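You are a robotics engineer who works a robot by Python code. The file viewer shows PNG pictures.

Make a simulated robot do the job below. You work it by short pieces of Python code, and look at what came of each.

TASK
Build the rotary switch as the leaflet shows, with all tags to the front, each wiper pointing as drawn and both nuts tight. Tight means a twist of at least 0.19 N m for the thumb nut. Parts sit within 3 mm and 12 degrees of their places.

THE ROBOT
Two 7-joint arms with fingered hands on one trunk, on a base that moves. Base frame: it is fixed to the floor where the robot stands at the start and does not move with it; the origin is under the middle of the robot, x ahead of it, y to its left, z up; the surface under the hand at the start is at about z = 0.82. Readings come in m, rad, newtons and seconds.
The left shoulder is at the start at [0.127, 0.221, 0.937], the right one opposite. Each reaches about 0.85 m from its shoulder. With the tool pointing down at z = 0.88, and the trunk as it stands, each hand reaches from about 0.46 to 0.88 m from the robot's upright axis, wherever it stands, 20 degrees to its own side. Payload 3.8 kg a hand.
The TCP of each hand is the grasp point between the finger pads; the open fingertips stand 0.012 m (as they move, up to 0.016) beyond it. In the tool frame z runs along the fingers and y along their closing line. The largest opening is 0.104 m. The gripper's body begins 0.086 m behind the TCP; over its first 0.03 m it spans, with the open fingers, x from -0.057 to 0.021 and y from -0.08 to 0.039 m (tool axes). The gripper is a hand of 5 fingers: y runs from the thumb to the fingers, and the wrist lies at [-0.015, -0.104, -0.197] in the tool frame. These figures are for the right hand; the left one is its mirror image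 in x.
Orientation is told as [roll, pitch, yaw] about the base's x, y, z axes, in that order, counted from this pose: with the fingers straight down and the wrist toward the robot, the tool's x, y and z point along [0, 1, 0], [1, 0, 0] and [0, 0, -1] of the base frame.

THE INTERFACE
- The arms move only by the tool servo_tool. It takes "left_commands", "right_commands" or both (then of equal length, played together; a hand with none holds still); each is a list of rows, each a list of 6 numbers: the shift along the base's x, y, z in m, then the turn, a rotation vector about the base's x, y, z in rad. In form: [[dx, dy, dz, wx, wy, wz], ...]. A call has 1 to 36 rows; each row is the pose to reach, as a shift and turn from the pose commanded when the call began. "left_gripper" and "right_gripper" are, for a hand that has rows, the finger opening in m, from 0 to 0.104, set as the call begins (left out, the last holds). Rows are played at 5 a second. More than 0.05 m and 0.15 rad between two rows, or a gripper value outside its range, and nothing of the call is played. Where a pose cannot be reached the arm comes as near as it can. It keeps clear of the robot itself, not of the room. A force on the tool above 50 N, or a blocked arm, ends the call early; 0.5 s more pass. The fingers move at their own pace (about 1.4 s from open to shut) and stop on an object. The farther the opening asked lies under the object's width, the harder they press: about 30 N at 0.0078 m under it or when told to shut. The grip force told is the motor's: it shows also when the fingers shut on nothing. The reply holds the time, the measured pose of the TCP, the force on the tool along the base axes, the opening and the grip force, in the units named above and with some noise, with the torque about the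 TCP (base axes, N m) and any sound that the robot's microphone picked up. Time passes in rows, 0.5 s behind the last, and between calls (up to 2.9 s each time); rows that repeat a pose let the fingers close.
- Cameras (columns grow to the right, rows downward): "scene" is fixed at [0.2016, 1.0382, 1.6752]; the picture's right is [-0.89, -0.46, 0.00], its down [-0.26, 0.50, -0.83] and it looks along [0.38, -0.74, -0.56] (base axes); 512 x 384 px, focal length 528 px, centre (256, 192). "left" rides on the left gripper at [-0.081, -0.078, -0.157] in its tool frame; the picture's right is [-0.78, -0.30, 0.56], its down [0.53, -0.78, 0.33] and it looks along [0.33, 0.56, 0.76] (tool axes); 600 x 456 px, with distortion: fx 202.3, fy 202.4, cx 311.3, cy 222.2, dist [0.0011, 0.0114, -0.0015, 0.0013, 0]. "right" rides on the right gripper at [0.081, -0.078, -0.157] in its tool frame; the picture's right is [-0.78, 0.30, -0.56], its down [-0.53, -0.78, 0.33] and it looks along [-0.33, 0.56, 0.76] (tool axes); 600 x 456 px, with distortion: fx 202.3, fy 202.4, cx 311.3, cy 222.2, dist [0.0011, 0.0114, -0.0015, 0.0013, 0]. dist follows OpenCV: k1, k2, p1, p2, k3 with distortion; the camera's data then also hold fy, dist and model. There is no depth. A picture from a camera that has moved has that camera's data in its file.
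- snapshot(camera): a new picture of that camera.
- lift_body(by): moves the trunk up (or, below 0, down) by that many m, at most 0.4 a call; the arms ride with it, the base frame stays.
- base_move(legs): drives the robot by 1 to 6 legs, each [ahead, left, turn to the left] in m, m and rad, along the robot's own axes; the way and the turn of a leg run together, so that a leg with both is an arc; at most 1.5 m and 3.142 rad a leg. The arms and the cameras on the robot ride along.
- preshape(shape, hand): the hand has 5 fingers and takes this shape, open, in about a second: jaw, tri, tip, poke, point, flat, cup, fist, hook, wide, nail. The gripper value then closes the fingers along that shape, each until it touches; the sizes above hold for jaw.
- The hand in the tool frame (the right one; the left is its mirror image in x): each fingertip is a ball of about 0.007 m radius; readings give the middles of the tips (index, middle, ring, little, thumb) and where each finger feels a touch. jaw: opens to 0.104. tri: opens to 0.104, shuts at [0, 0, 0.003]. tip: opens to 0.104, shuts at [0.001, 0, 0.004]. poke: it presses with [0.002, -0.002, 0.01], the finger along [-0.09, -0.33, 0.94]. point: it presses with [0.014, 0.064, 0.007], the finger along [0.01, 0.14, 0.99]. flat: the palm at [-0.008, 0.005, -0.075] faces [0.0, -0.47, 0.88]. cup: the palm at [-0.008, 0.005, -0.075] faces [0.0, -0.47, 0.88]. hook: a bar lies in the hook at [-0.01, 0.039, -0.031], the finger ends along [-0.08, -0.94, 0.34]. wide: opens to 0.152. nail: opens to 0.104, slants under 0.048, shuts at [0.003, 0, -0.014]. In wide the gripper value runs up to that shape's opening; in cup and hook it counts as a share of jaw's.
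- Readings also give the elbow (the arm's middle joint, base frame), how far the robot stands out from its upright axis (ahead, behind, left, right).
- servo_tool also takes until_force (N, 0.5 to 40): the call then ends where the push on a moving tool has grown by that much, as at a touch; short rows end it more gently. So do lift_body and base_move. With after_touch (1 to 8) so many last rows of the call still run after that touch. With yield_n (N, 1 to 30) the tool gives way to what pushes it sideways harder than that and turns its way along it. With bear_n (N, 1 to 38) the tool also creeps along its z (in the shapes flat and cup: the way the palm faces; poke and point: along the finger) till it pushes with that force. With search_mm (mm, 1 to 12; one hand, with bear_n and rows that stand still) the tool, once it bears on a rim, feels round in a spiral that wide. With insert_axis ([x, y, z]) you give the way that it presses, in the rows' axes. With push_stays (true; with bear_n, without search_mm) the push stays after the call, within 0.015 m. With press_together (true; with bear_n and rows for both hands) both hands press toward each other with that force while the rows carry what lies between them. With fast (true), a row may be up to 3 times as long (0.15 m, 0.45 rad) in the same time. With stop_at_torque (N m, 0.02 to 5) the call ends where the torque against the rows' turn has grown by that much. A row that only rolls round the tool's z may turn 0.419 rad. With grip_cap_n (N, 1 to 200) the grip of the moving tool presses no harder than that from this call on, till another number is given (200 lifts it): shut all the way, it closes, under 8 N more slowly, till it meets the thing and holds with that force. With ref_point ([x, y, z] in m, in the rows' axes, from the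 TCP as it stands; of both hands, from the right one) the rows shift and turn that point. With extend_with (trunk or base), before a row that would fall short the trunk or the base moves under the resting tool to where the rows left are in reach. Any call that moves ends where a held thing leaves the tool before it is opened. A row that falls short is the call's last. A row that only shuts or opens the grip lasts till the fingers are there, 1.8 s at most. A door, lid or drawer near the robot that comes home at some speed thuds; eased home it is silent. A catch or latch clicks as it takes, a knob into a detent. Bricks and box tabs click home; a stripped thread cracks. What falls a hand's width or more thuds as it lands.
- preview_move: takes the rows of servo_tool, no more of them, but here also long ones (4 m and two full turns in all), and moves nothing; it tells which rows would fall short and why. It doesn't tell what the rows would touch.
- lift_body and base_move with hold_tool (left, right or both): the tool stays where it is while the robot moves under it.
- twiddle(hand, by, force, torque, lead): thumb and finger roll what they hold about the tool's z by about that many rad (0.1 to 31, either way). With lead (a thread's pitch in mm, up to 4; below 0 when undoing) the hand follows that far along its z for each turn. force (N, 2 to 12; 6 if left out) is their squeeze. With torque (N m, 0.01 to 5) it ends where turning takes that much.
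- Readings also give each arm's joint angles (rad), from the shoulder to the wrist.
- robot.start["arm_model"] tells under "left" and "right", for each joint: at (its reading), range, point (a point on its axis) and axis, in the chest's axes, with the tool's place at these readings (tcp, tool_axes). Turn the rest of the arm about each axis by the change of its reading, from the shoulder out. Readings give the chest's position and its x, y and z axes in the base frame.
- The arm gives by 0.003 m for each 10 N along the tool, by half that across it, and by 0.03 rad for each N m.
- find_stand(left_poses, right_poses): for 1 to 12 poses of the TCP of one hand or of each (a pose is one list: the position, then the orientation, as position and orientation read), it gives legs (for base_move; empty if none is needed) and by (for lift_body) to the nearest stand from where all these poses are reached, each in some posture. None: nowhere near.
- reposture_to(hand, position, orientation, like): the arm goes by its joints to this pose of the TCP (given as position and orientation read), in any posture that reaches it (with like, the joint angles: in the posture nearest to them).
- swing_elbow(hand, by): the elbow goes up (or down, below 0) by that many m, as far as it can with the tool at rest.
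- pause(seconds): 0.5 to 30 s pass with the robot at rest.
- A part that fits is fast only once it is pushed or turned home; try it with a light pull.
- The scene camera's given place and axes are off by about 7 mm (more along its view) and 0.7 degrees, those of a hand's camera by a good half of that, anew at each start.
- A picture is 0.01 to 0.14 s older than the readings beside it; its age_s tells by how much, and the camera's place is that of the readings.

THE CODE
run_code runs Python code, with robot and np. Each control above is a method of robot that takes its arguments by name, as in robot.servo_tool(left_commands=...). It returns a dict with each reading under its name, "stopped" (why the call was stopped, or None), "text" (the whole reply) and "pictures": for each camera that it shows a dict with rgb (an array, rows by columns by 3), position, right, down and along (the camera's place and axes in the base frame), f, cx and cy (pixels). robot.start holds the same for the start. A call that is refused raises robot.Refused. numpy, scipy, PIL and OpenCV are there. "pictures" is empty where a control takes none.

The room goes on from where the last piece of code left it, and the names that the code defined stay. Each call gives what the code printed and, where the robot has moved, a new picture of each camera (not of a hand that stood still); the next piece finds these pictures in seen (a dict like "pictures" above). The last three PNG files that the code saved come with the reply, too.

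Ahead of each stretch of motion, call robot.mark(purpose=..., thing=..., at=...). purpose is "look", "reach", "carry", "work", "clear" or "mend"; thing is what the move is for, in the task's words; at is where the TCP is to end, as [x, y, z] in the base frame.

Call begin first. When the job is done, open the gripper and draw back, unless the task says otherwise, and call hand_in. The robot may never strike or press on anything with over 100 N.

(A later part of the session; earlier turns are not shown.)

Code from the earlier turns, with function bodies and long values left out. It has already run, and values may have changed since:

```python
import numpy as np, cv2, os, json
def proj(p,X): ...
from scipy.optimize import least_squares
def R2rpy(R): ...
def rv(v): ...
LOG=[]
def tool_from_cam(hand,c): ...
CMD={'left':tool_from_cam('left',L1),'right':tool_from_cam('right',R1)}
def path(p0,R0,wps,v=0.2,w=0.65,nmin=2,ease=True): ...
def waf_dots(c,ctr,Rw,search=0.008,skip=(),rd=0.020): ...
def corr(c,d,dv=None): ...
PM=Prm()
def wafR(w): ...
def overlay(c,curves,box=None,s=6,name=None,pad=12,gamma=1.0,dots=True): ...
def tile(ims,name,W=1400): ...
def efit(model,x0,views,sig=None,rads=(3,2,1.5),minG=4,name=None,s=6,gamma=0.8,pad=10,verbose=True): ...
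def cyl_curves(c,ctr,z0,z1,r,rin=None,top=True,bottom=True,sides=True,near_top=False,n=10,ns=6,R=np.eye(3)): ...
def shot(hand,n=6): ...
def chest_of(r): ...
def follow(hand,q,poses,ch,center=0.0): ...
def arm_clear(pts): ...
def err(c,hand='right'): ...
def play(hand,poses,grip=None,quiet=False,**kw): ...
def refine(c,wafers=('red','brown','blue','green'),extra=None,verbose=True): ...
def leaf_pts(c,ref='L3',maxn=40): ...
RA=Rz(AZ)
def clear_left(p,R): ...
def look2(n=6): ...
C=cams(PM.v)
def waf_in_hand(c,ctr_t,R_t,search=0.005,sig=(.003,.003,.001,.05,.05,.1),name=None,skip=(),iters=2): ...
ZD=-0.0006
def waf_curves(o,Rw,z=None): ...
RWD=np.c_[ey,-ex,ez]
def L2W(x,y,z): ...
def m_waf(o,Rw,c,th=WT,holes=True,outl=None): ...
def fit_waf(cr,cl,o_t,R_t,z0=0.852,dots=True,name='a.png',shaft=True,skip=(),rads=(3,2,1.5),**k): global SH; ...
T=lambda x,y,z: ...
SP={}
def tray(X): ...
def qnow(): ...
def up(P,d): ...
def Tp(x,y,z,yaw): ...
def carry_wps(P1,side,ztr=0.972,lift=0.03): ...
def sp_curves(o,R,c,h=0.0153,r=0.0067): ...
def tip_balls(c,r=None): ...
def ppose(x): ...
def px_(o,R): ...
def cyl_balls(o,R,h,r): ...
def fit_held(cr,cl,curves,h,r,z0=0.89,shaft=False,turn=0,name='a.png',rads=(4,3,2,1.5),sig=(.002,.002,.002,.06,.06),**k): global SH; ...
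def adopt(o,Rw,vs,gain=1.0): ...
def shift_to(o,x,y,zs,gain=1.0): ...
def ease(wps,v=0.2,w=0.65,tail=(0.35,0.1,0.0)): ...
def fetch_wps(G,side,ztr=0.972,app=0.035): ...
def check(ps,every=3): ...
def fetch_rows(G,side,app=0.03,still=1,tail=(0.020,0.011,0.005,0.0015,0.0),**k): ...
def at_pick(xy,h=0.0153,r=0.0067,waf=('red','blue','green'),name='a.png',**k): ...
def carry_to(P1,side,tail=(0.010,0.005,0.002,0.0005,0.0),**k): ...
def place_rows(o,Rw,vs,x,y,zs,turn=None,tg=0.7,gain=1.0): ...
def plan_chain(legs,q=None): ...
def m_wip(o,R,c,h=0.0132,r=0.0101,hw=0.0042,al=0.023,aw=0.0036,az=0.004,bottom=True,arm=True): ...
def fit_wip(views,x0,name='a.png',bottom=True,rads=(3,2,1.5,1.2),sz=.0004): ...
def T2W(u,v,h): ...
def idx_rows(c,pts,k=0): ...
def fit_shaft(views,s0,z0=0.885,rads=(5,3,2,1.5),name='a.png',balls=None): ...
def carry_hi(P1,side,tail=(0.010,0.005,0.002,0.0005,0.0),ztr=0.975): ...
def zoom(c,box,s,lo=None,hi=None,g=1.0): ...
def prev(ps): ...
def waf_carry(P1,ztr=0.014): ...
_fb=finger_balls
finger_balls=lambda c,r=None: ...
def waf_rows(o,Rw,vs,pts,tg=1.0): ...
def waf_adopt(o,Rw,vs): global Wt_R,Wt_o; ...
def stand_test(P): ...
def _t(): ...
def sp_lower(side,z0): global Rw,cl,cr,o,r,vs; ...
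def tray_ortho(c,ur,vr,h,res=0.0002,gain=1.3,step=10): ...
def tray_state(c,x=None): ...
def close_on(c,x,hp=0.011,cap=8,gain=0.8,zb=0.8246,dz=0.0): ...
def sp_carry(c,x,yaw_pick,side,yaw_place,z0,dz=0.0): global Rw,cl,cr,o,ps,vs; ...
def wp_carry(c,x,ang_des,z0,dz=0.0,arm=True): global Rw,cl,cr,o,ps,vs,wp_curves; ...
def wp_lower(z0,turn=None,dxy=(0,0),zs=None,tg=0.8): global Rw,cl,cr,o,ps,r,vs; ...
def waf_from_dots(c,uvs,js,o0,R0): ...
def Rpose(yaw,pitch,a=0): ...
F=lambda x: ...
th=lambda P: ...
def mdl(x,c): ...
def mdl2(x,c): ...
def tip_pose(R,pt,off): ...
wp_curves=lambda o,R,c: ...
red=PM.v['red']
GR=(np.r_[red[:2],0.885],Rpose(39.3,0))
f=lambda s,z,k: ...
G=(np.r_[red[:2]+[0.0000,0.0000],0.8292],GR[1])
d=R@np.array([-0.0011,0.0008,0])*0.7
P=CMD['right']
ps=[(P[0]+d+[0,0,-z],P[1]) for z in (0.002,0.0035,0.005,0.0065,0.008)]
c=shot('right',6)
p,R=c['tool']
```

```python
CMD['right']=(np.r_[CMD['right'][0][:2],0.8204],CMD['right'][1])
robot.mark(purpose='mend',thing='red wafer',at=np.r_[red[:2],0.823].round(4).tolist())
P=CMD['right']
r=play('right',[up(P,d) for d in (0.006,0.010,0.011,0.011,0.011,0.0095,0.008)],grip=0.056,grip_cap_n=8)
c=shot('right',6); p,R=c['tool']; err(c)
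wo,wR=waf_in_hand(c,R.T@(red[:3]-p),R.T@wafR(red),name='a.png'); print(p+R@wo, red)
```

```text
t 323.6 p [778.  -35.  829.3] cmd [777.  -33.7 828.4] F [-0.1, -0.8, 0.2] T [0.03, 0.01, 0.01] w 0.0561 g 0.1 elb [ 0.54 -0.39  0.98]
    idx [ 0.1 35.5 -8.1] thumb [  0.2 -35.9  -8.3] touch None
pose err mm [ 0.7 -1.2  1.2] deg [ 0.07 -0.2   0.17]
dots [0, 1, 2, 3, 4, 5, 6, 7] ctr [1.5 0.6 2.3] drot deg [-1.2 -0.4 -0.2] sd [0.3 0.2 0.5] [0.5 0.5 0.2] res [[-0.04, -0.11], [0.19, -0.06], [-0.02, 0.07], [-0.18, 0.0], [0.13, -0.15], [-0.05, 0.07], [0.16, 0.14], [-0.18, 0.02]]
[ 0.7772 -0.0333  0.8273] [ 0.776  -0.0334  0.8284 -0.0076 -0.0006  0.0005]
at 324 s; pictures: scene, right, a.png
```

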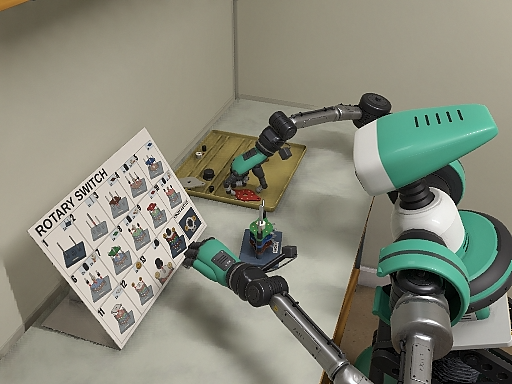

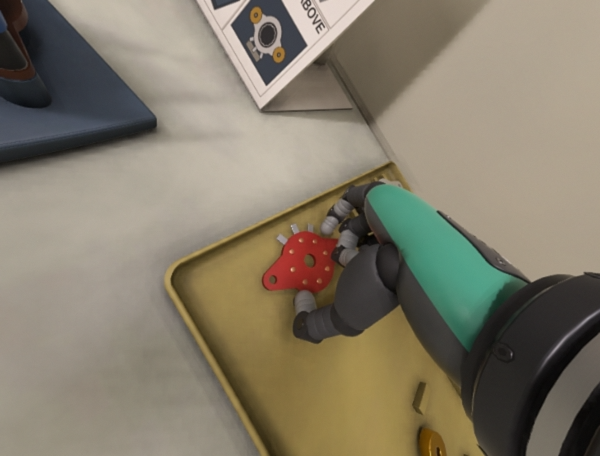

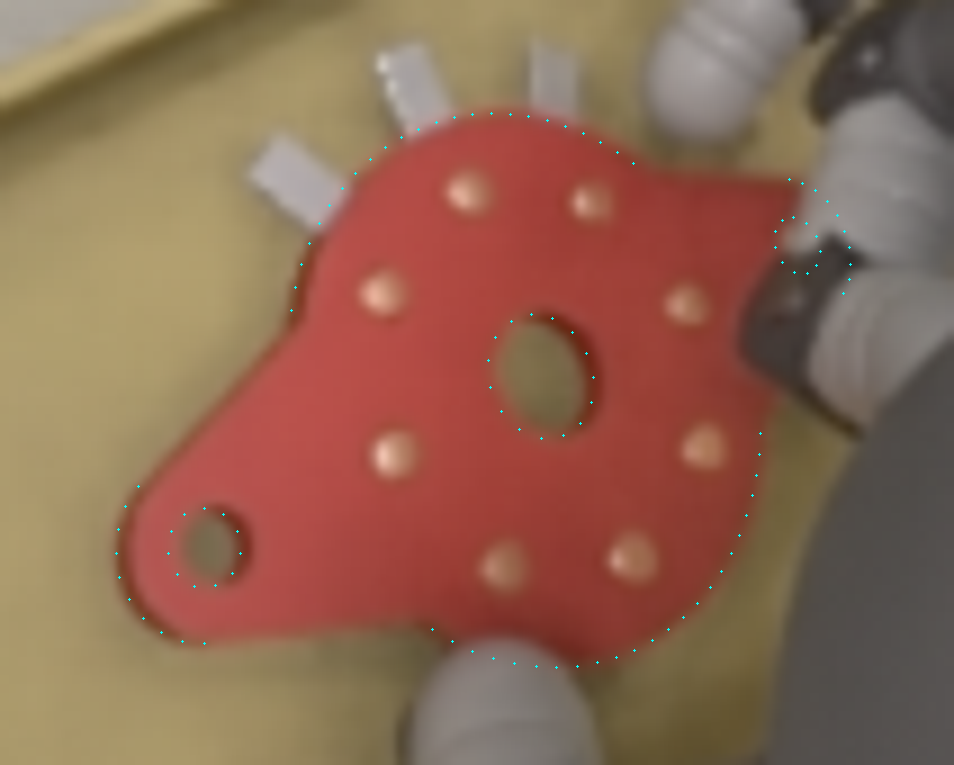

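```python
d=R@np.array([0.0005,0.0006,0]); d[2]=0
P=CMD['right']; ps=[(P[0]+d+[0,0,-z],P[1]) for z in (0.002,0.0035,0.005,0.006,0.007,0.008)]
r=play('right',ps,until_force=3.5)
P=CMD['right']
r=play('right',[up(P,-0.002),up(P,-0.0025),up(P,-0.0025)],grip=0.046,grip_cap_n=7.5)
c=shot('right',6); p,R=c['tool']
wo,wR=waf_in_hand(c,R.T@(red[:3]-p),R.T@wafR(red),name='a.png')
```

```text
t 325.1 p [776.7 -33.7 824.5] cmd [777.1 -32.9 824.5] F [-1.2, -0.6, 1.0] T [-0.04, 0.02, 0.01] w 0.0563 g 0.1 elb [ 0.54 -0.4   0.98]
    idx [ 0.1 35.5 -8.1] thumb [  0.2 -35.9  -8.3] touch [None, None, None, None, [-0.0044, -0.0335, -0.0001]]
    >> stopped in row 5 (right hand): the force on the tool changed by as much as was asked; the commanded pose now lies on the row's line, as far along as the tool got
t 326.2 p [777.5 -33.4 823. ] cmd [777.1 -32.9 822. ] F [0.4, 0.5, 3.0] T [-0.03, 0.01, 0.0] w 0.0523 g 4.9 elb [ 0.54 -0.4   0.98]
    idx [ -0.1  30.8 -10.5] thumb [ -0.1 -31.9 -10.2] touch [[-0.0013, 0.0283, -0.0046], None, None, None, [-0.0007, -0.0282, -0.0055]]
dots [0, 1, 2, 3, 4, 5, 6, 7] ctr [ 0.8 -0.4 -4.6] drot deg [-0.9 -0.1 -0.6] sd [0.3 0.3 0.5] [0.5 0.5 0.2] res [[-0.05, 0.04], [0.29, -0.12], [-0.05, -0.04], [-0.17, 0.09], [-0.07, 0.13], [1.89, -7.86], [-0.14, 0.13], [-0.07, 0.11]]
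at 326 s; pictures: scene, right, a.png
```

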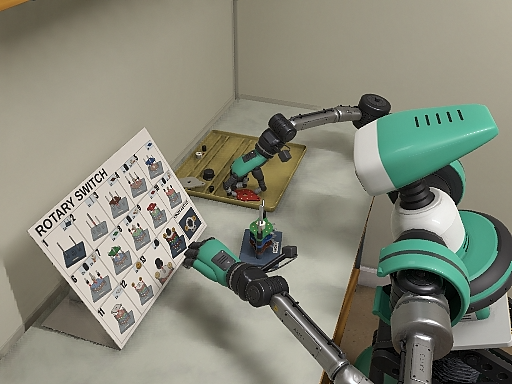

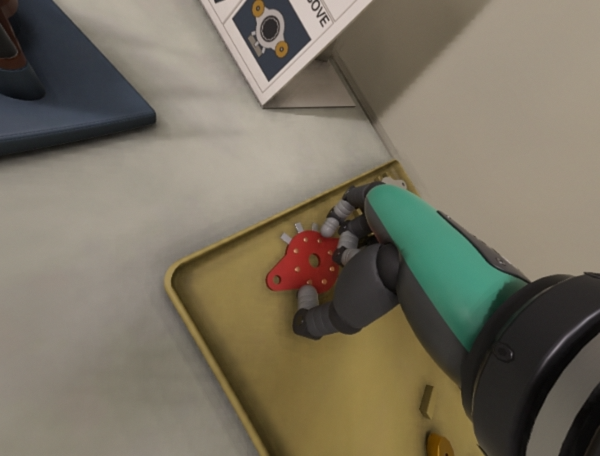

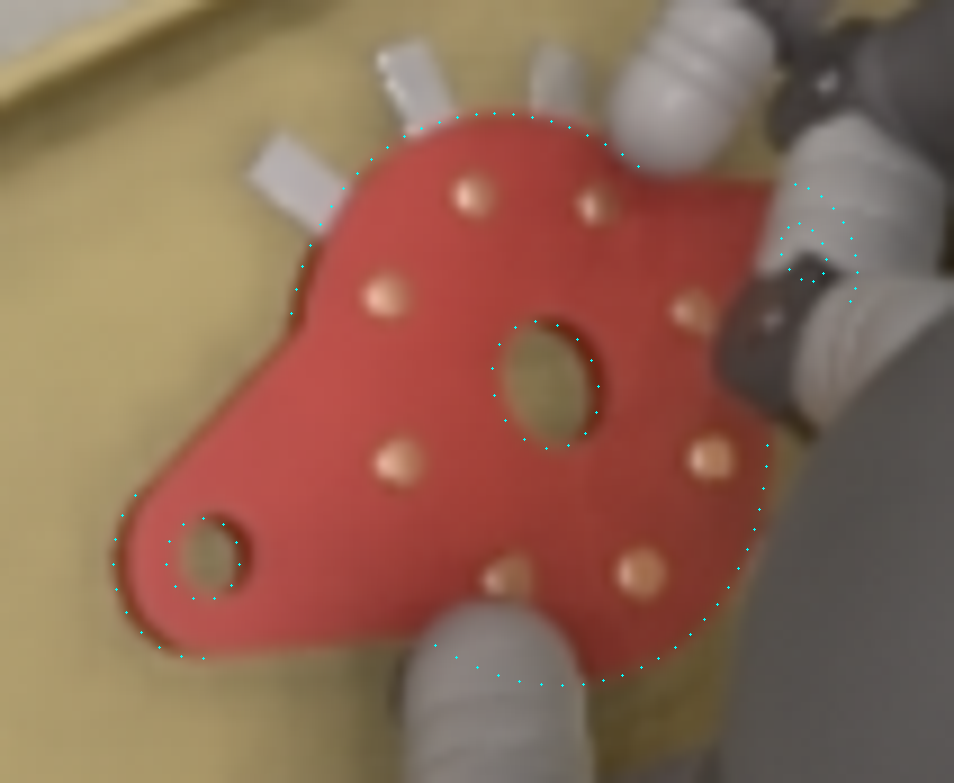

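```python
P=CMD['right']
robot.mark(purpose='carry',thing='red wafer',at=L2W(0,0,0.945).round(4).tolist())
r=play('right',[P,P,up(P,0.002),up(P,0.007),up(P,0.015),up(P,0.022),up(P,0.026)],grip=0.040,grip_cap_n=7)
c=shot('right',6); p,R=c['tool']; err(c)
wo,wR=waf_in_hand(c,wo,wR,name='a.png',skip=(5,)); print(p+R@wo)
```

```text
t 328.0 p [777.4 -34.6 847.6] cmd [777.1 -32.9 848. ] F [0.1, -0.2, -0.4] T [0.01, 0.02, 0.01] w 0.0521 g 7.1 elb [ 0.54 -0.39  0.98]
    idx [  0.8  30.6 -11. ] thumb [ -0.4 -32.2 -12.6] touch [[0.002, 0.0274, -0.0038], None, None, None, [-0.0011, -0.0276, -0.0034]]
pose err mm [0.  0.3 0.8] deg [ 0.13 -0.22  0.21]
dots [0, 1, 2, 3, 4, 6, 7] ctr [ 0.7  0.1 -4. ] drot deg [-0.6  0.5 -0.5] sd [0.3 0.3 0.5] [0.5 0.5 0.2] res [[0.13, 0.01], [0.18, -0.07], [-0.19, 0.02], [-0.1, 0.01], [0.13, -0.03], [0.09, 0.02], [-0.34, 0.04]]
[ 0.7767 -0.032   0.8528]
at 328 s; pictures: scene, right, a.png
```

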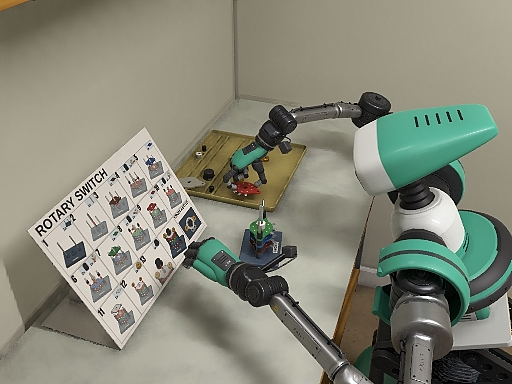

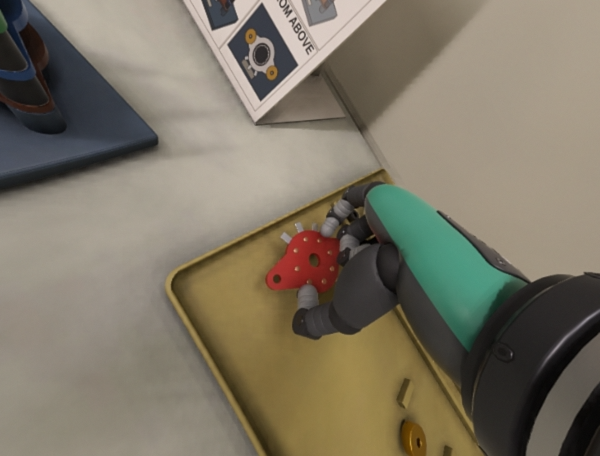

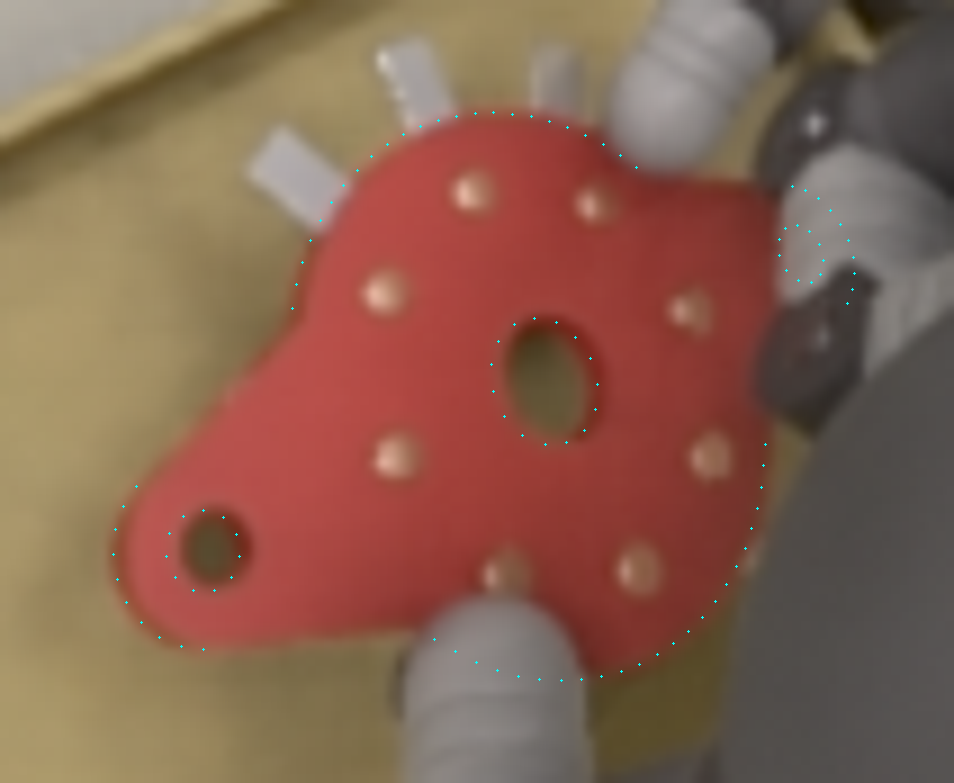

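```python
Wt_o=wo+wR[:,2]*ZD; ang=np.arctan2((R@wR)[1,0],(R@wR)[0,0]); Wt_R=CMD['right'][1].T@rv([0,0,ang]); print(np.degrees(ang))
P1=T(0,0,0.9645); print(P1[0],np.degrees(R2rpy(P1[1])))
wps,tail=waf_carry(P1); ps=path(*CMD['right'],wps,v=0.2,w=0.65)+tail; t=prev(ps+[up(ps[-1],-0.03)])
o_=follow('right',qnow(),ps,chest_of(LOG[-1])); cl_=min(arm_clear(k[2]) for k in o_); print(t,'clear',round(cl_,3),len(ps),'left',min(clear_left(*k) for k in ps))
_ft=finger_balls; finger_balls=_fb
if 'every row' in t and cl_>0.04:
    robot.mark(purpose='carry',thing='red wafer',at=P1[0].round(4).tolist())
    r=play('right',ps); cr,cl=look2(); err(cr); o,Rw,vs=fit_waf(cr,cl,Wt_o,Wt_R,z0=0.908,shaft=True,skip=(5,))
```

```text
-1.3592622766275255
[0.6368 0.1513 0.9611] [  0.       0.     151.2345]
every row is in reach clear 0.085 22 left 0.084
t 332.7 p [636.9 153.4 959.8] cmd [636.3 152.3 961.1] F [0.8, 0.2, -0.2] T [0.01, 0.04, -0.01] w 0.0521 g 6.1 elb [ 0.6  -0.15  1.01]
    idx [  0.8  30.6 -11. ] thumb [ -0.4 -32.2 -12.6] touch [[0.0018, 0.0282, -0.0035], None, None, None, [-0.0015, -0.0285, -0.0035]]
refine: no landmarks
refine n 29 [ 1.2 -0.6  0.8  0.2 -0.2 -1.4] rms 0.07
pose err mm [0.6 1.5 0.4] deg [ 0.15 -0.1   0.05]
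x [  1.    0.5 965.  -19.8 -13.    0.3  -1.2   6.5 -71.8 957. ] +- [ 0.1  0.3  0.1  1.9  2.8  2.6  0.6  1.8 19.   0.3] cam [[1.0, -2.4, -0.2, 1.2, -0.8, 0.7], [-0.1, 0.3, 0.2, -0.7, 0.7, 0.5]]
wafer mm [  1.    0.5 965. ] tilt/turn deg [-1.1 -0.7  0. ] shaft top [-1.2  6.5] turn -4.1 z 0.957
  ear 1 [  1.1  40.4 961.2]
  ear -1 [  1.1 -39.5 962.8]
at 333 s; pictures: scene, right, a.png
```

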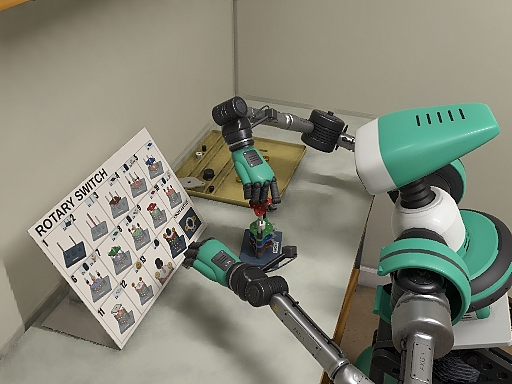

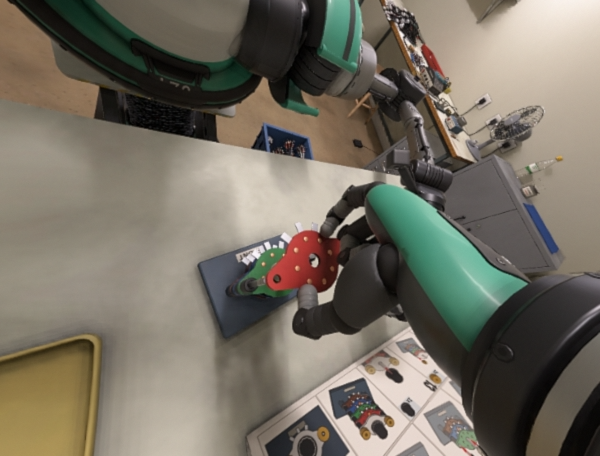

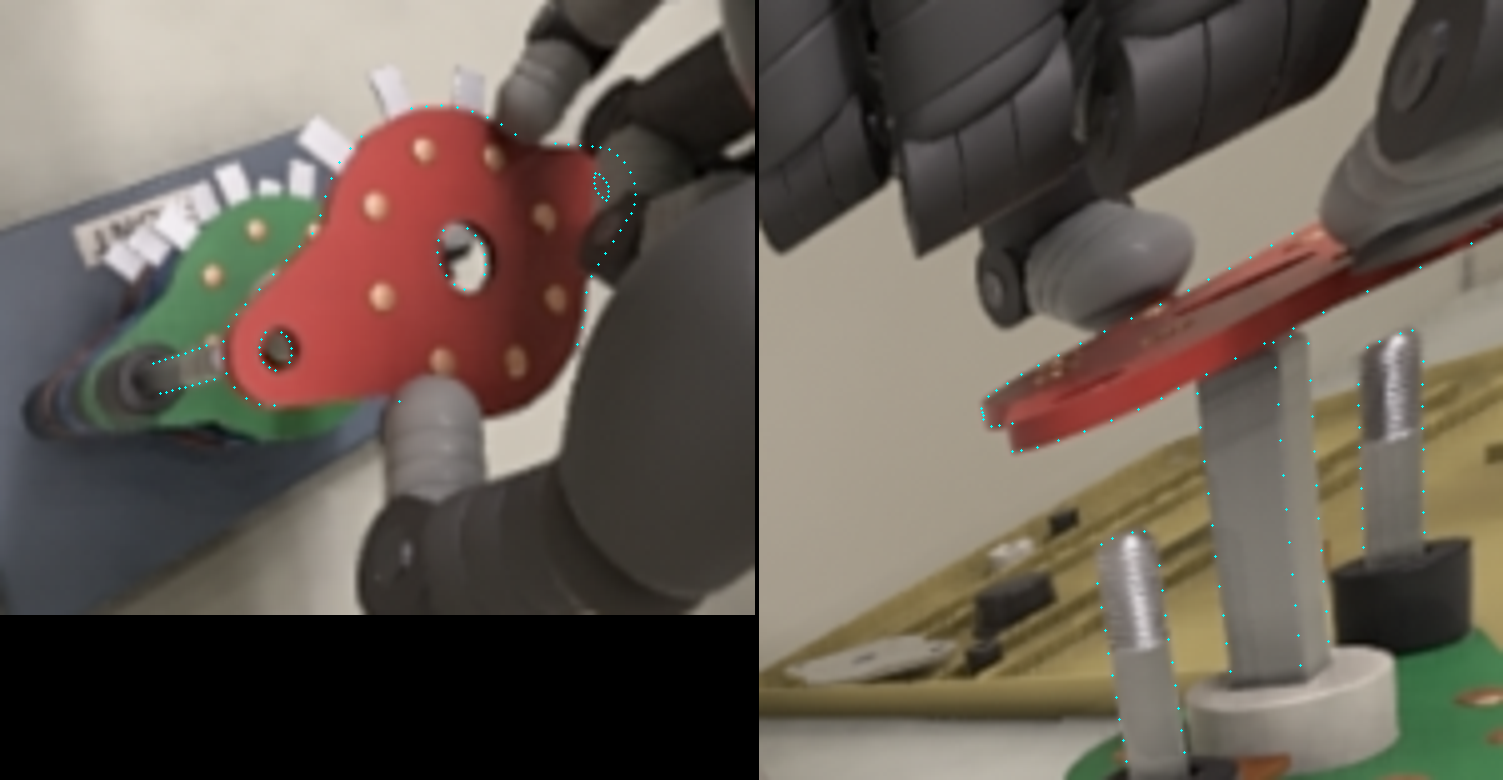

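```python
SH=np.array([0,0,-0.11,0.9568])
ang8=np.arange(8)*np.pi/4; L8=np.c_[.02*np.cos(ang8),.02*np.sin(ang8),np.zeros(8)]
cg=L2W(0,0,0.8896)
dl=waf_dots(cl,cg,RWD,search=0.003); dr=waf_dots(cr,cg,RWD,search=0.004)
for nm,cc,dd in (('l',cl,dl),('r',cr,dr)):
    for j,uv in dd.items(): print(nm,j,(uv-proj(cc,cg+RWD@L8[j])).round(1),np.round(uv,1))
X,U,K=leaf_pts(cr); print(len(X))
tile([overlay(cc,[cg+L8@RWD.T]+m_waf(cg-[0,0,.0006],RWD,cc,holes=False),s=s_,pad=10,gamma=0.8) for cc,s_ in ((cr,9),(cl,5))],'a.png',W=1900)
```

```text
l 4 [ 3.5 -0.9] [564.2 176.9]
l 5 [20.6 -2.1] [547.5 181.5]
l 6 [ 5.3 -0.3] [512.3 192.5]
r 1 [ 2.7 -2.2] [283.2 254.5]
r 2 [ 3.  -2.1] [271.6 254.2]
r 3 [ 3.  -2.1] [262.8 263.4]
r 4 [ 3.6 -1. ] [263.4 278.5]
r 5 [ 3.5 -4.3] [272.8 285. ]
r 6 [-2.4 -3.1] [279.3 285.4]
1
at 333 s; pictures: a.png
```

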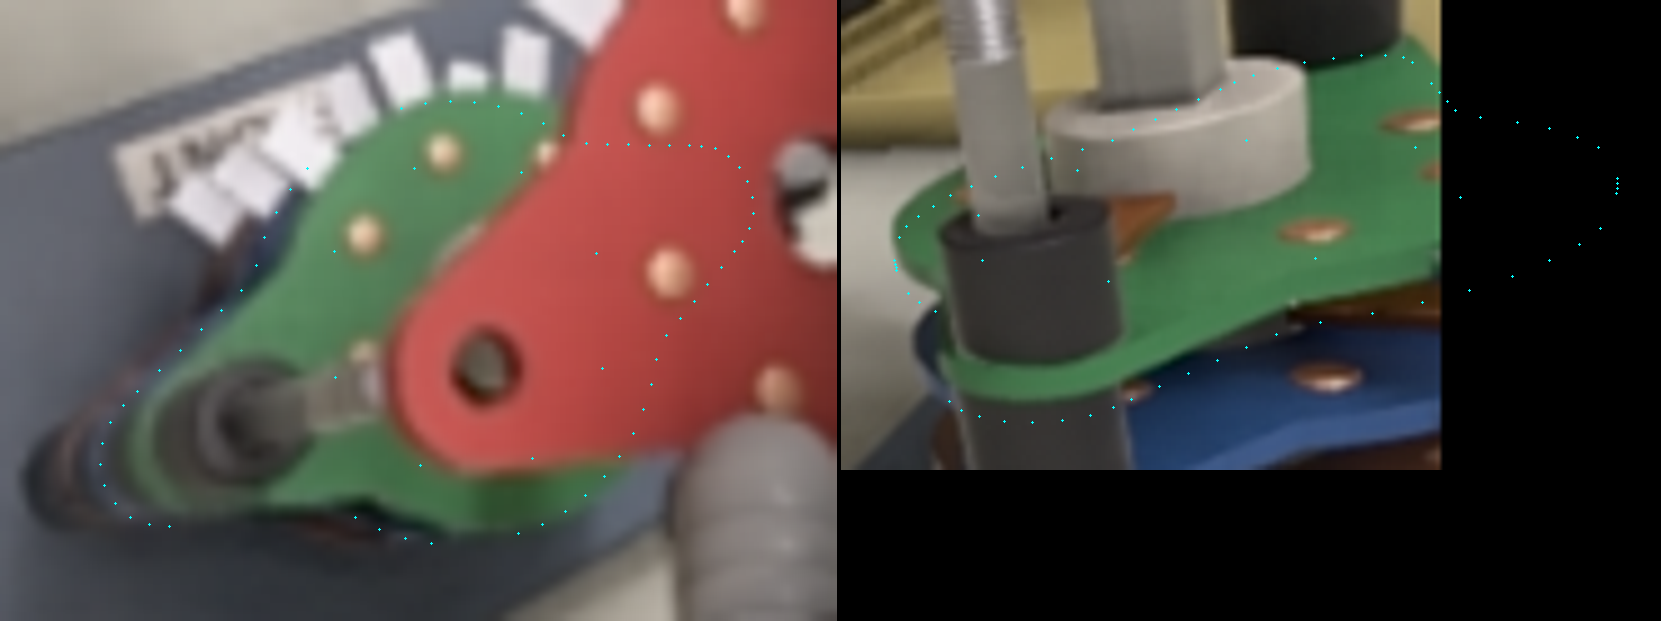

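```python
def gmod(x,c):
    og=L2W(x[0]*1000,x[1]*1000,x[2]); out=[]
    for q in m_waf(og,RWD,c,holes=False):
        uv=proj(c,q); l_=(q-og)@RA; m=(uv[:,0]<592)&(l_[:,1]>3)
        if m.sum()>=2: out.append(q[m])
    return out
xg=efit(gmod,[0,0,0.8915],[cl],[.0003,.0003,.002],rads=(3,2,1.5),name='b.png',s=6)
ZG=xg[2]; cg=L2W(xg[0]*1000,xg[1]*1000,ZG+0.0006)
dl=waf_dots(cl,cg,RWD,search=0.002); dr=waf_dots(cr,cg,RWD,search=0.003)
for nm,cc,dd in (('l',cl,dl),('r',cr,dr)):
    for j,uv in dd.items(): print(nm,j,(uv-proj(cc,cg+RWD@L8[j])).round(1),np.round(uv,1))
overlay(cr,[cg+L8@RWD.T]+m_waf(cg-[0,0,.0006],RWD,cr,holes=False),s=9,pad=10,gamma=0.8,name='a.png')
```

```text
Traceback (most recent call last):
  File "code220", line 8, in <module>
    xg=efit(gmod,[0,0,0.8915],[cl],[.0003,.0003,.002],rads=(3,2,1.5),name='b.png',s=6)
  File "code29", line 31, in efit
    o=least_squares(F,x[fr],x_scale=np.minimum(sig[fr],0.01),max_nfev=15); x[fr]=o.x
  File "code29", line 29, in F
    r=np.concatenate(out); r=np.sign(r)*np.sqrt(2.0*np.log1p(r*r/2.0))
ValueError: need at least one array to concatenate
at 333 s; pictures: none, as the robot has not moved
```

```python
og0=L2W(0,0,0.8915); base_c=m_waf(og0,RWD,cl,holes=False); keep=[]
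for q in base_c:
    uv=proj(cl,q); l_=(q-og0)@RA*1000; m=(uv[:,0]<592)&(l_[:,1]>8)&((q[:,2]<og0[2]-0.001)|(l_[:,0]>20))
    if m.sum()>=2: keep.append(q[m]-og0)
gmod=lambda x,c:[q+L2W(x[0]*1000,x[1]*1000,x[2]) for q in keep]
xg=efit(gmod,[0,0,0.8915],[cl],[.0003,.0003,.002],rads=(3,2,1.5),name='b.png',s=6)
ZG=xg[2]; cg=L2W(xg[0]*1000,xg[1]*1000,ZG+0.0006)
dl=waf_dots(cl,cg,RWD,search=0.002); dr=waf_dots(cr,cg,RWD,search=0.003)
for nm,cc,dd in (('l',cl,dl),('r',cr,dr)):
    for j,uv in dd.items(): print(nm,j,(uv-proj(cc,cg+RWD@L8[j])).round(1),np.round(uv,1))
overlay(cr,[cg+L8@RWD.T]+m_waf(cg-[0,0,.0006],RWD,cr,holes=False),s=9,pad=10,gamma=0.8,name='a.png')
```

```text
[ -0.2  -0.1 892.2] +- [0.1 0.3 0.2] rms 0.12
l 0 [8.3 1.2] [541.4 202.7]
l 1 [0.7 0.1] [575.6 196.4]
l 4 [-4.3 -1.5] [556.7 172. ]
l 5 [18.4 -5.3] [545.3 174.4]
l 6 [ 1.9 -1. ] [508.7 188. ]
l 7 [ 4.7 -4.4] [512.5 193.2]
r 1 [ 1.6 -1.5] [283.2 254.5]
r 2 [ 2.1 -1.4] [271.6 254.2]
r 3 [ 2.2 -1.5] [262.8 263.4]
r 4 [ 2.7 -0.5] [263.4 278.5]
r 5 [ 2.2 -4.1] [272.5 284.7]
r 6 [-3.6 -2.6] [279.3 285.5]
at 333 s; pictures: b.png, a.png
```

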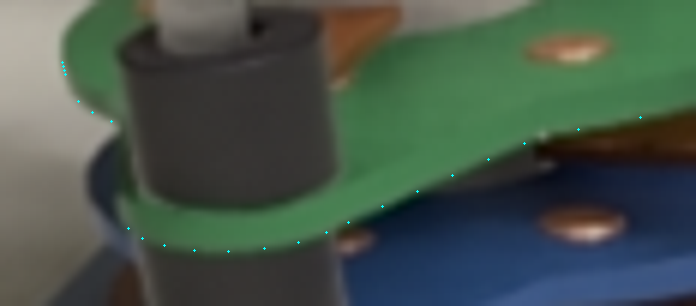

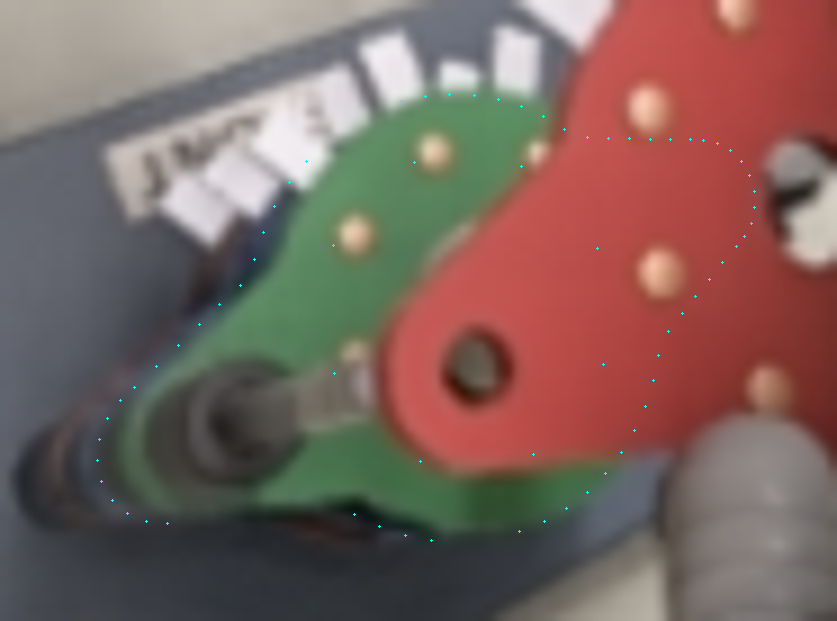

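```python
def green_refine(c,js=(2,3),cg=cg,search=0.004):
    d=waf_dots(c,cg,RWD,search=search); X=[cg+RWD@L8[j] for j in js]; U=[d[j] for j in js]
    print([(j,(d[j]-proj(c,cg+RWD@L8[j])).round(1)) for j in js])
    raw=c['raw']; m=PM.v['m_'+c['hand']]; sg=np.array([.002]*3+[.0015]*3); sg[2]=.001
    o_=least_squares(lambda d_:np.r_[((proj(corr(raw,m,d_),np.array(X))-np.array(U))/0.25).ravel(),d_/sg],np.zeros(6),x_scale=sg)
    q=corr(raw,m,o_.x); q['raw']=raw; p,R=tool_from_cam(c['hand'],raw); q['tool']=(p+o_.x[:3],rv(o_.x[3:])@R); print((o_.x*1000).round(1)); return q
cr2=green_refine(cr); err(cr2)
o,Rw,vs=fit_waf(cr2,cl,Wt_o,Wt_R,z0=0.91,shaft=False,skip=(5,))
```

```text
[(2, array([ 2.1, -1.4])), (3, array([ 2.2, -1.5]))]
[ 1.5 -2.4 -0.3 -0.1 -0.1  0. ]
pose err mm [ 2.1 -1.   0. ] deg [ 0.14 -0.1   0.06]
x [   1.2   -0.   964.9  -19.5  -14.1   -1.     0.     0.  -110.   956.8] +- [0.1 0.3 0.1 1.9 2.8 2.6 0.  0.  0.  0. ] cam [[-0.2, -0.7, 0.4, 0.6, -0.5, -0.2], [-0.1, 0.3, 0.2, 0.0, 0.5, 0.1]]
wafer mm [  1.2  -0.  964.9] tilt/turn deg [-1.1 -0.8 -0.1] shaft top [0. 0.] turn -6.3 z 0.9568
  ear 1 [  1.3  39.9 961.2]
  ear -1 [  1.2 -40.1 962.7]
at 333 s; pictures: a.png
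```

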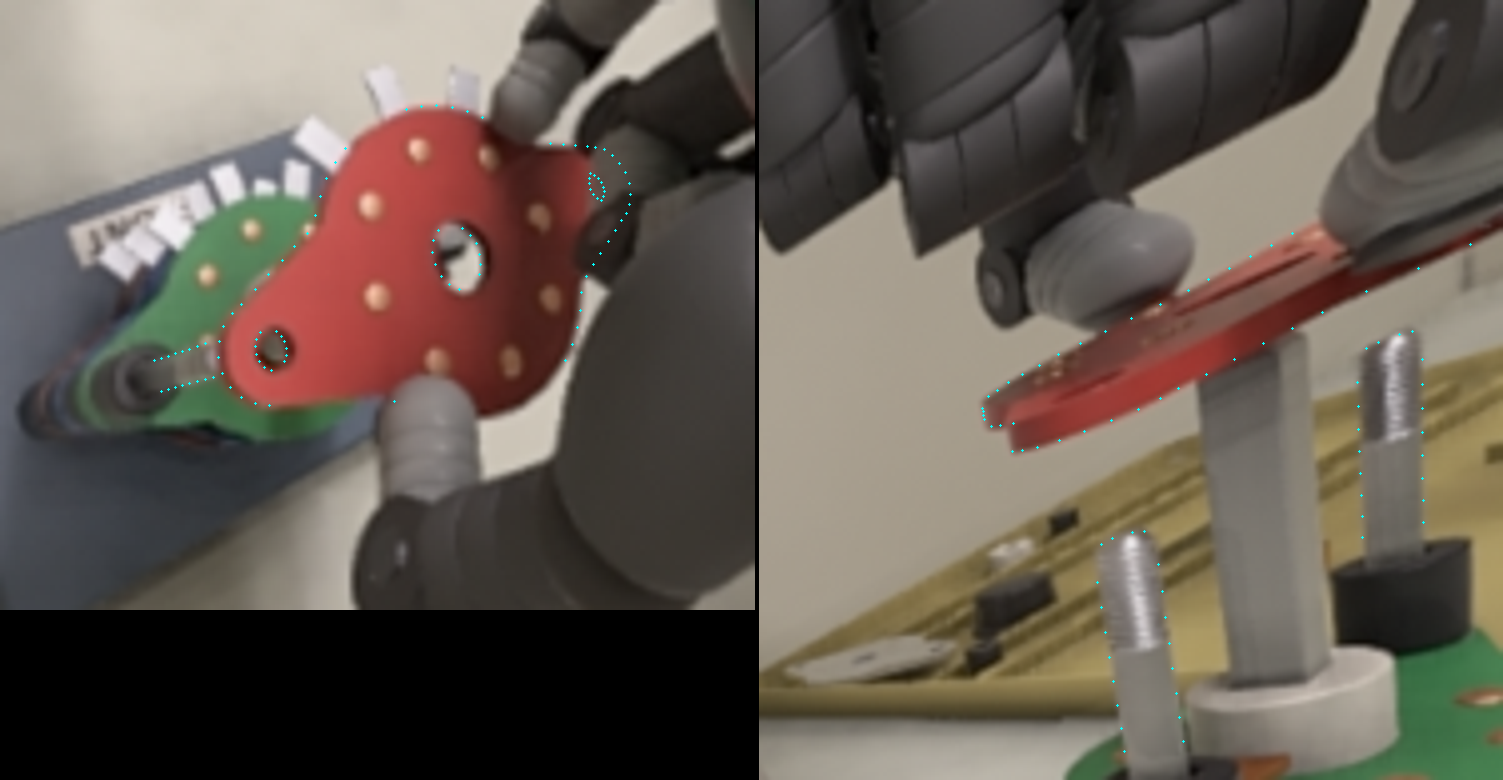

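```python
waf_adopt(o,Rw,vs)
ps=waf_rows(o,Rw,vs,[(0,0,z) for z in (0.9635,0.9615,0.959,0.956,0.953,0.9512,0.9505)],tg=0.8)
robot.mark(purpose='carry',thing='red wafer',at=ps[-1][0].round(4).tolist())
r=play('right',ps,until_force=2.0)
cr,cl=look2(); cr2=green_refine(cr); o,Rw,vs=fit_waf(cr2,cl,Wt_o,Wt_R,z0=0.91,shaft=False,skip=(5,))
```

```text
t 334.4 p [635.3 151.7 947.4] cmd [635.2 151.9 946.6] F [0.4, -0.3, -0.1] T [-0.02, -0.01, -0.03] w 0.0528 g 7.1 elb [ 0.61 -0.16  1.01]
    idx [ -0.4  31.4 -10. ] thumb [  1.3 -30.2 -12.8] touch [[0.0011, 0.0294, -0.0029], None, None, None, [-0.0013, -0.0269, -0.004]]
refine: no landmarks
refine n 29 [ 1.5 -0.5  0.6  0.1 -0.1 -1.4] rms 0.05
[(2, array([ 1.5, -2.3])), (3, array([ 1.5, -2.5]))]
[ 2.5 -1.7 -0.4 -0.1 -0.1  0.1]
x [  -0.8    1.   952.   -33.9   -0.2  -21.7    0.     0.  -110.   956.8] +- [0.1 0.3 0.2 2.6 4.3 2.5 0.  0.  0.  0. ] cam [[-0.2, -0.6, -0.1, 0.1, -0.1, 0.2], [-0.0, 0.2, 0.3, 0.1, -0.0, -0.3]]
wafer mm [ -0.8   1.  952. ] tilt/turn deg [-1.9 -0.  -1.2] shaft top [0. 0.] turn -6.3 z 0.9568
  ear 1 [  0.1  40.8 947.6]
  ear -1 [ -1.7 -39.1 950.3]
at 334 s; pictures: scene, right, a.png
```

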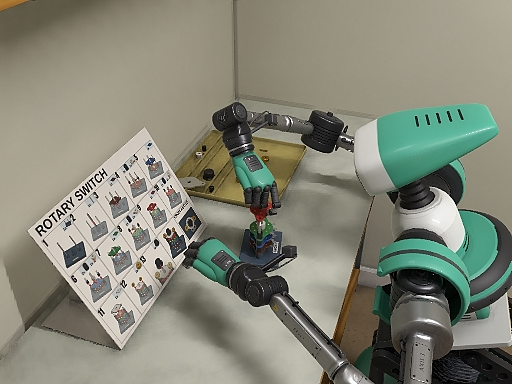

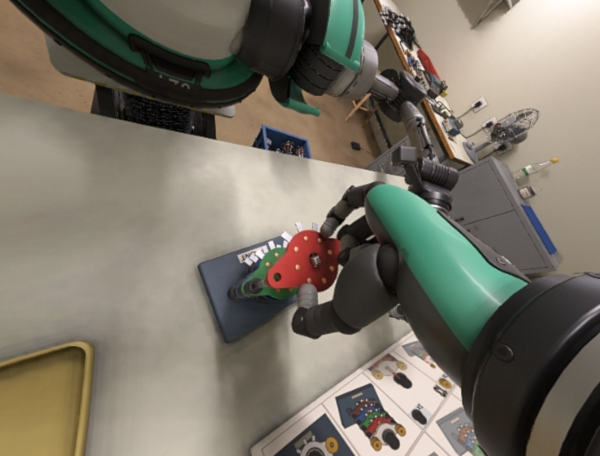

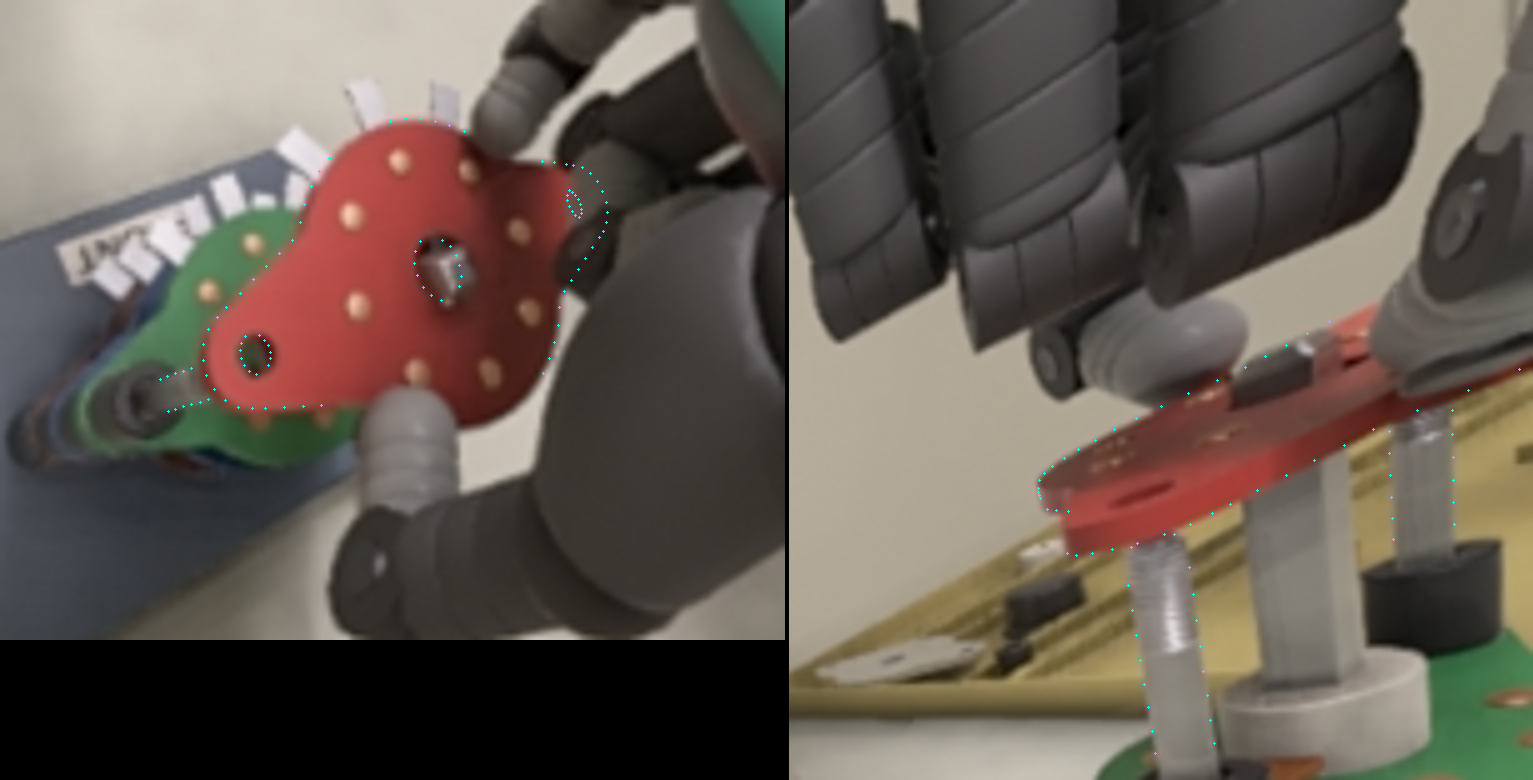

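```python
waf_adopt(o,Rw,vs)
ps=waf_rows(o,Rw,vs,[(-0.1,0.2,z) for z in (0.9515,0.9505,0.949,0.9475,0.946,0.944,0.941,0.938)],tg=0.8)
robot.mark(purpose='carry',thing='red wafer',at=ps[-1][0].round(4).tolist())
r=play('right',ps,until_force=2.0)
cr,cl=look2(); cr2=green_refine(cr); o,Rw,vs=fit_waf(cr2,cl,Wt_o,Wt_R,z0=0.91,shaft=False,skip=(5,))
```

```text
t 336.5 p [637.5 150.9 932.4] cmd [636.1 151.5 932.6] F [-0.4, -0.5, 1.1] T [0.02, -0.03, -0.02] w 0.0528 g 6.9 elb [ 0.61 -0.16  1.  ]
    idx [ -0.4  31.4 -10. ] thumb [  1.3 -30.2 -12.8] touch [[0.001, 0.0286, -0.003], None, None, None, [-0.0012, -0.0274, -0.0045]]
refine: no landmarks
refine n 29 [ 1.3 -0.7  0.8  0.1 -0.2 -1.4] rms 0.07
[(2, array([ 0.9, -2.1])), (3, array([ 0.9, -2.1]))]
[ 2.1 -0.9 -0.4 -0.  -0.1  0. ]
x [   0.     1.   936.4   18.9  -26.4    4.3    0.     0.  -110.   956.8] +- [0.1 0.2 0.1 2.7 3.4 2.5 0.  0.  0.  0. ] cam [[-0.1, -0.1, 0.3, 0.5, 0.0, -0.7], [0.3, -0.2, -0.0, 0.3, 0.3, 0.7]]
wafer mm [  0.    1.  936.4] tilt/turn deg [ 1.1 -1.5  0.2] shaft top [0. 0.] turn -6.3 z 0.9568
  ear 1 [ -0.1  41.  934.1]
  ear -1 [  0.3 -39.  932.6]
at 337 s; pictures: scene, right, a.png
```

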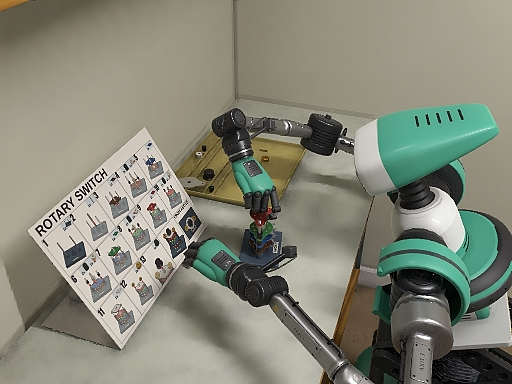

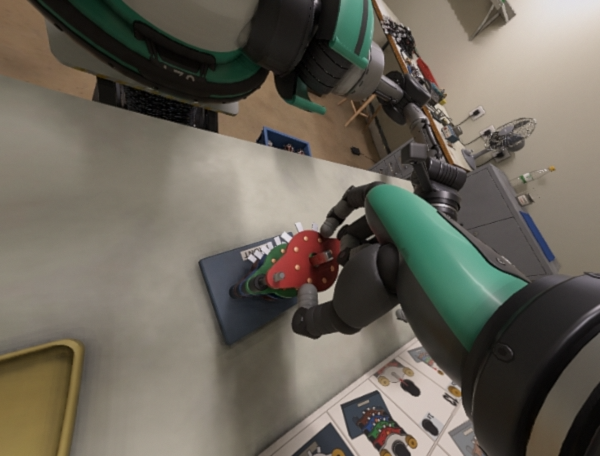

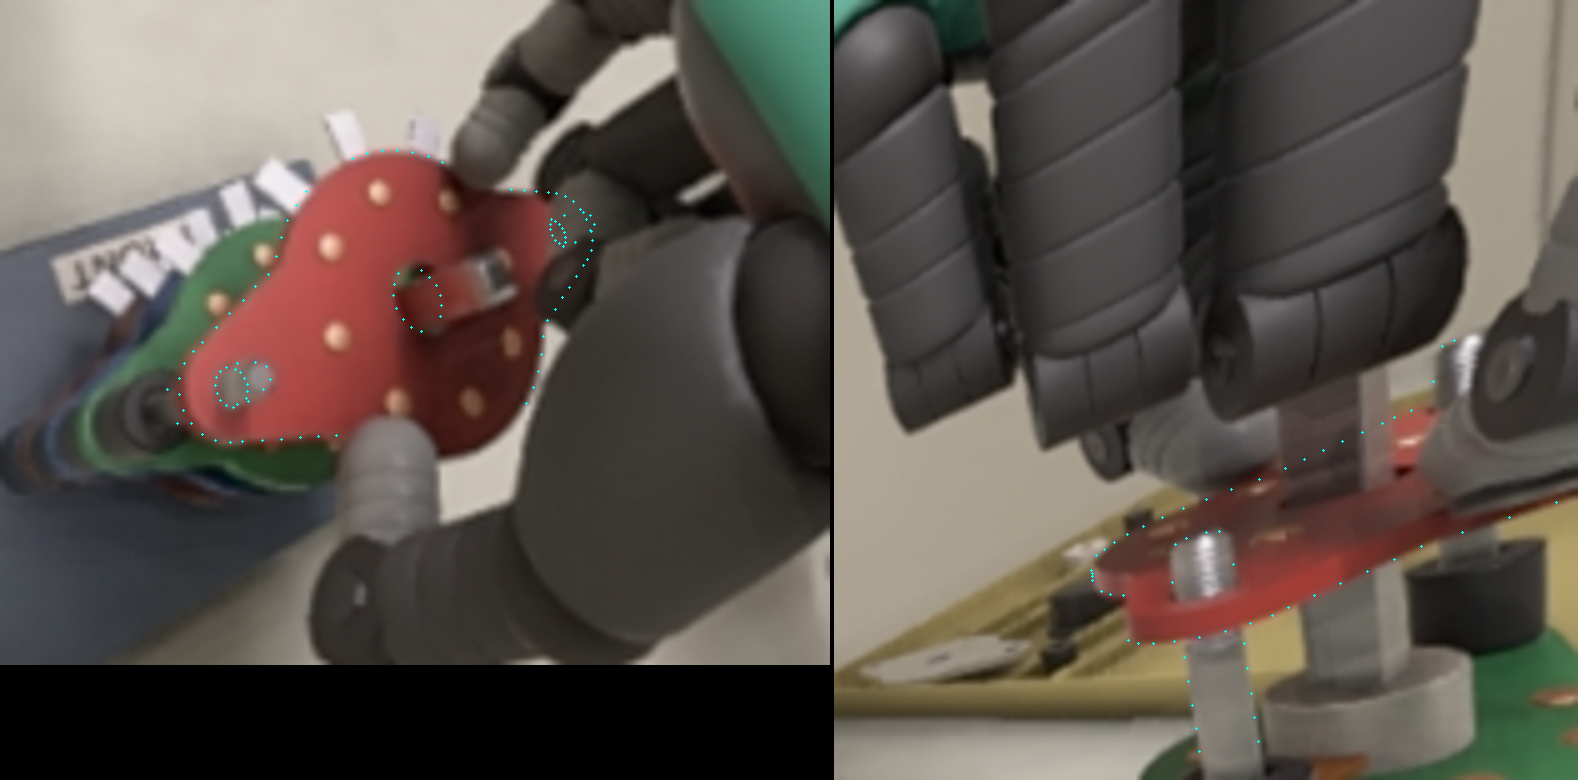

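```python
print(list(C.keys()))
ims=[]
for k in ('Rg','R21','R22'):
    cc=C[k]; uv=proj(cc,np.r_[SP['d'][:2],0.835]); print(k,uv,cc['position'])
    if 10<uv[0]<590 and 10<uv[1]<446:
        x=efit(lambda x,c:cyl_curves(c,[x[0],x[1],0],x[2],x[2]+0.0153,0.0066,rin=0.0034,near_top=True,bottom=False),[SP['d'][0],SP['d'][1],0.8248],[cc],[.003,.003,.0004],rads=(3,2,1.5,1.2),name=ims,s=10,pad=25,gamma=0.6,minG=2); print(tray(x))
        ims.append(tray_ortho(cc,(150,240),(160,240),17))
tile(ims,'a.png',W=1900)
```

```text
['L0', 'L1', 'L2', 'L3', 'R0', 'R1', 'R3', 'S0', 'R5', 'R6', 'R17', 'L4', 'R18', 'R12', 'R9', 'R20', 'R21', 'R22', 'Rg', 'Rr']
Rg [257.863  99.172] [ 0.8636 -0.1464  0.9388]
[873.6  -7.9 824.9] +- [0.1 0.5 0.4] rms 0.22
[187.0375 194.9501]
R21 [306.2871  -2.7243] [ 0.8574 -0.3001  0.9377]
R22 [ 69.6816 228.9126] [ 0.8421 -0.0623  0.9874]
[872.9  -8.6 825.1] +- [0.1 0.1 0.4] rms 0.23
[186.4465 194.1801]
at 337 s; pictures: a.png
```

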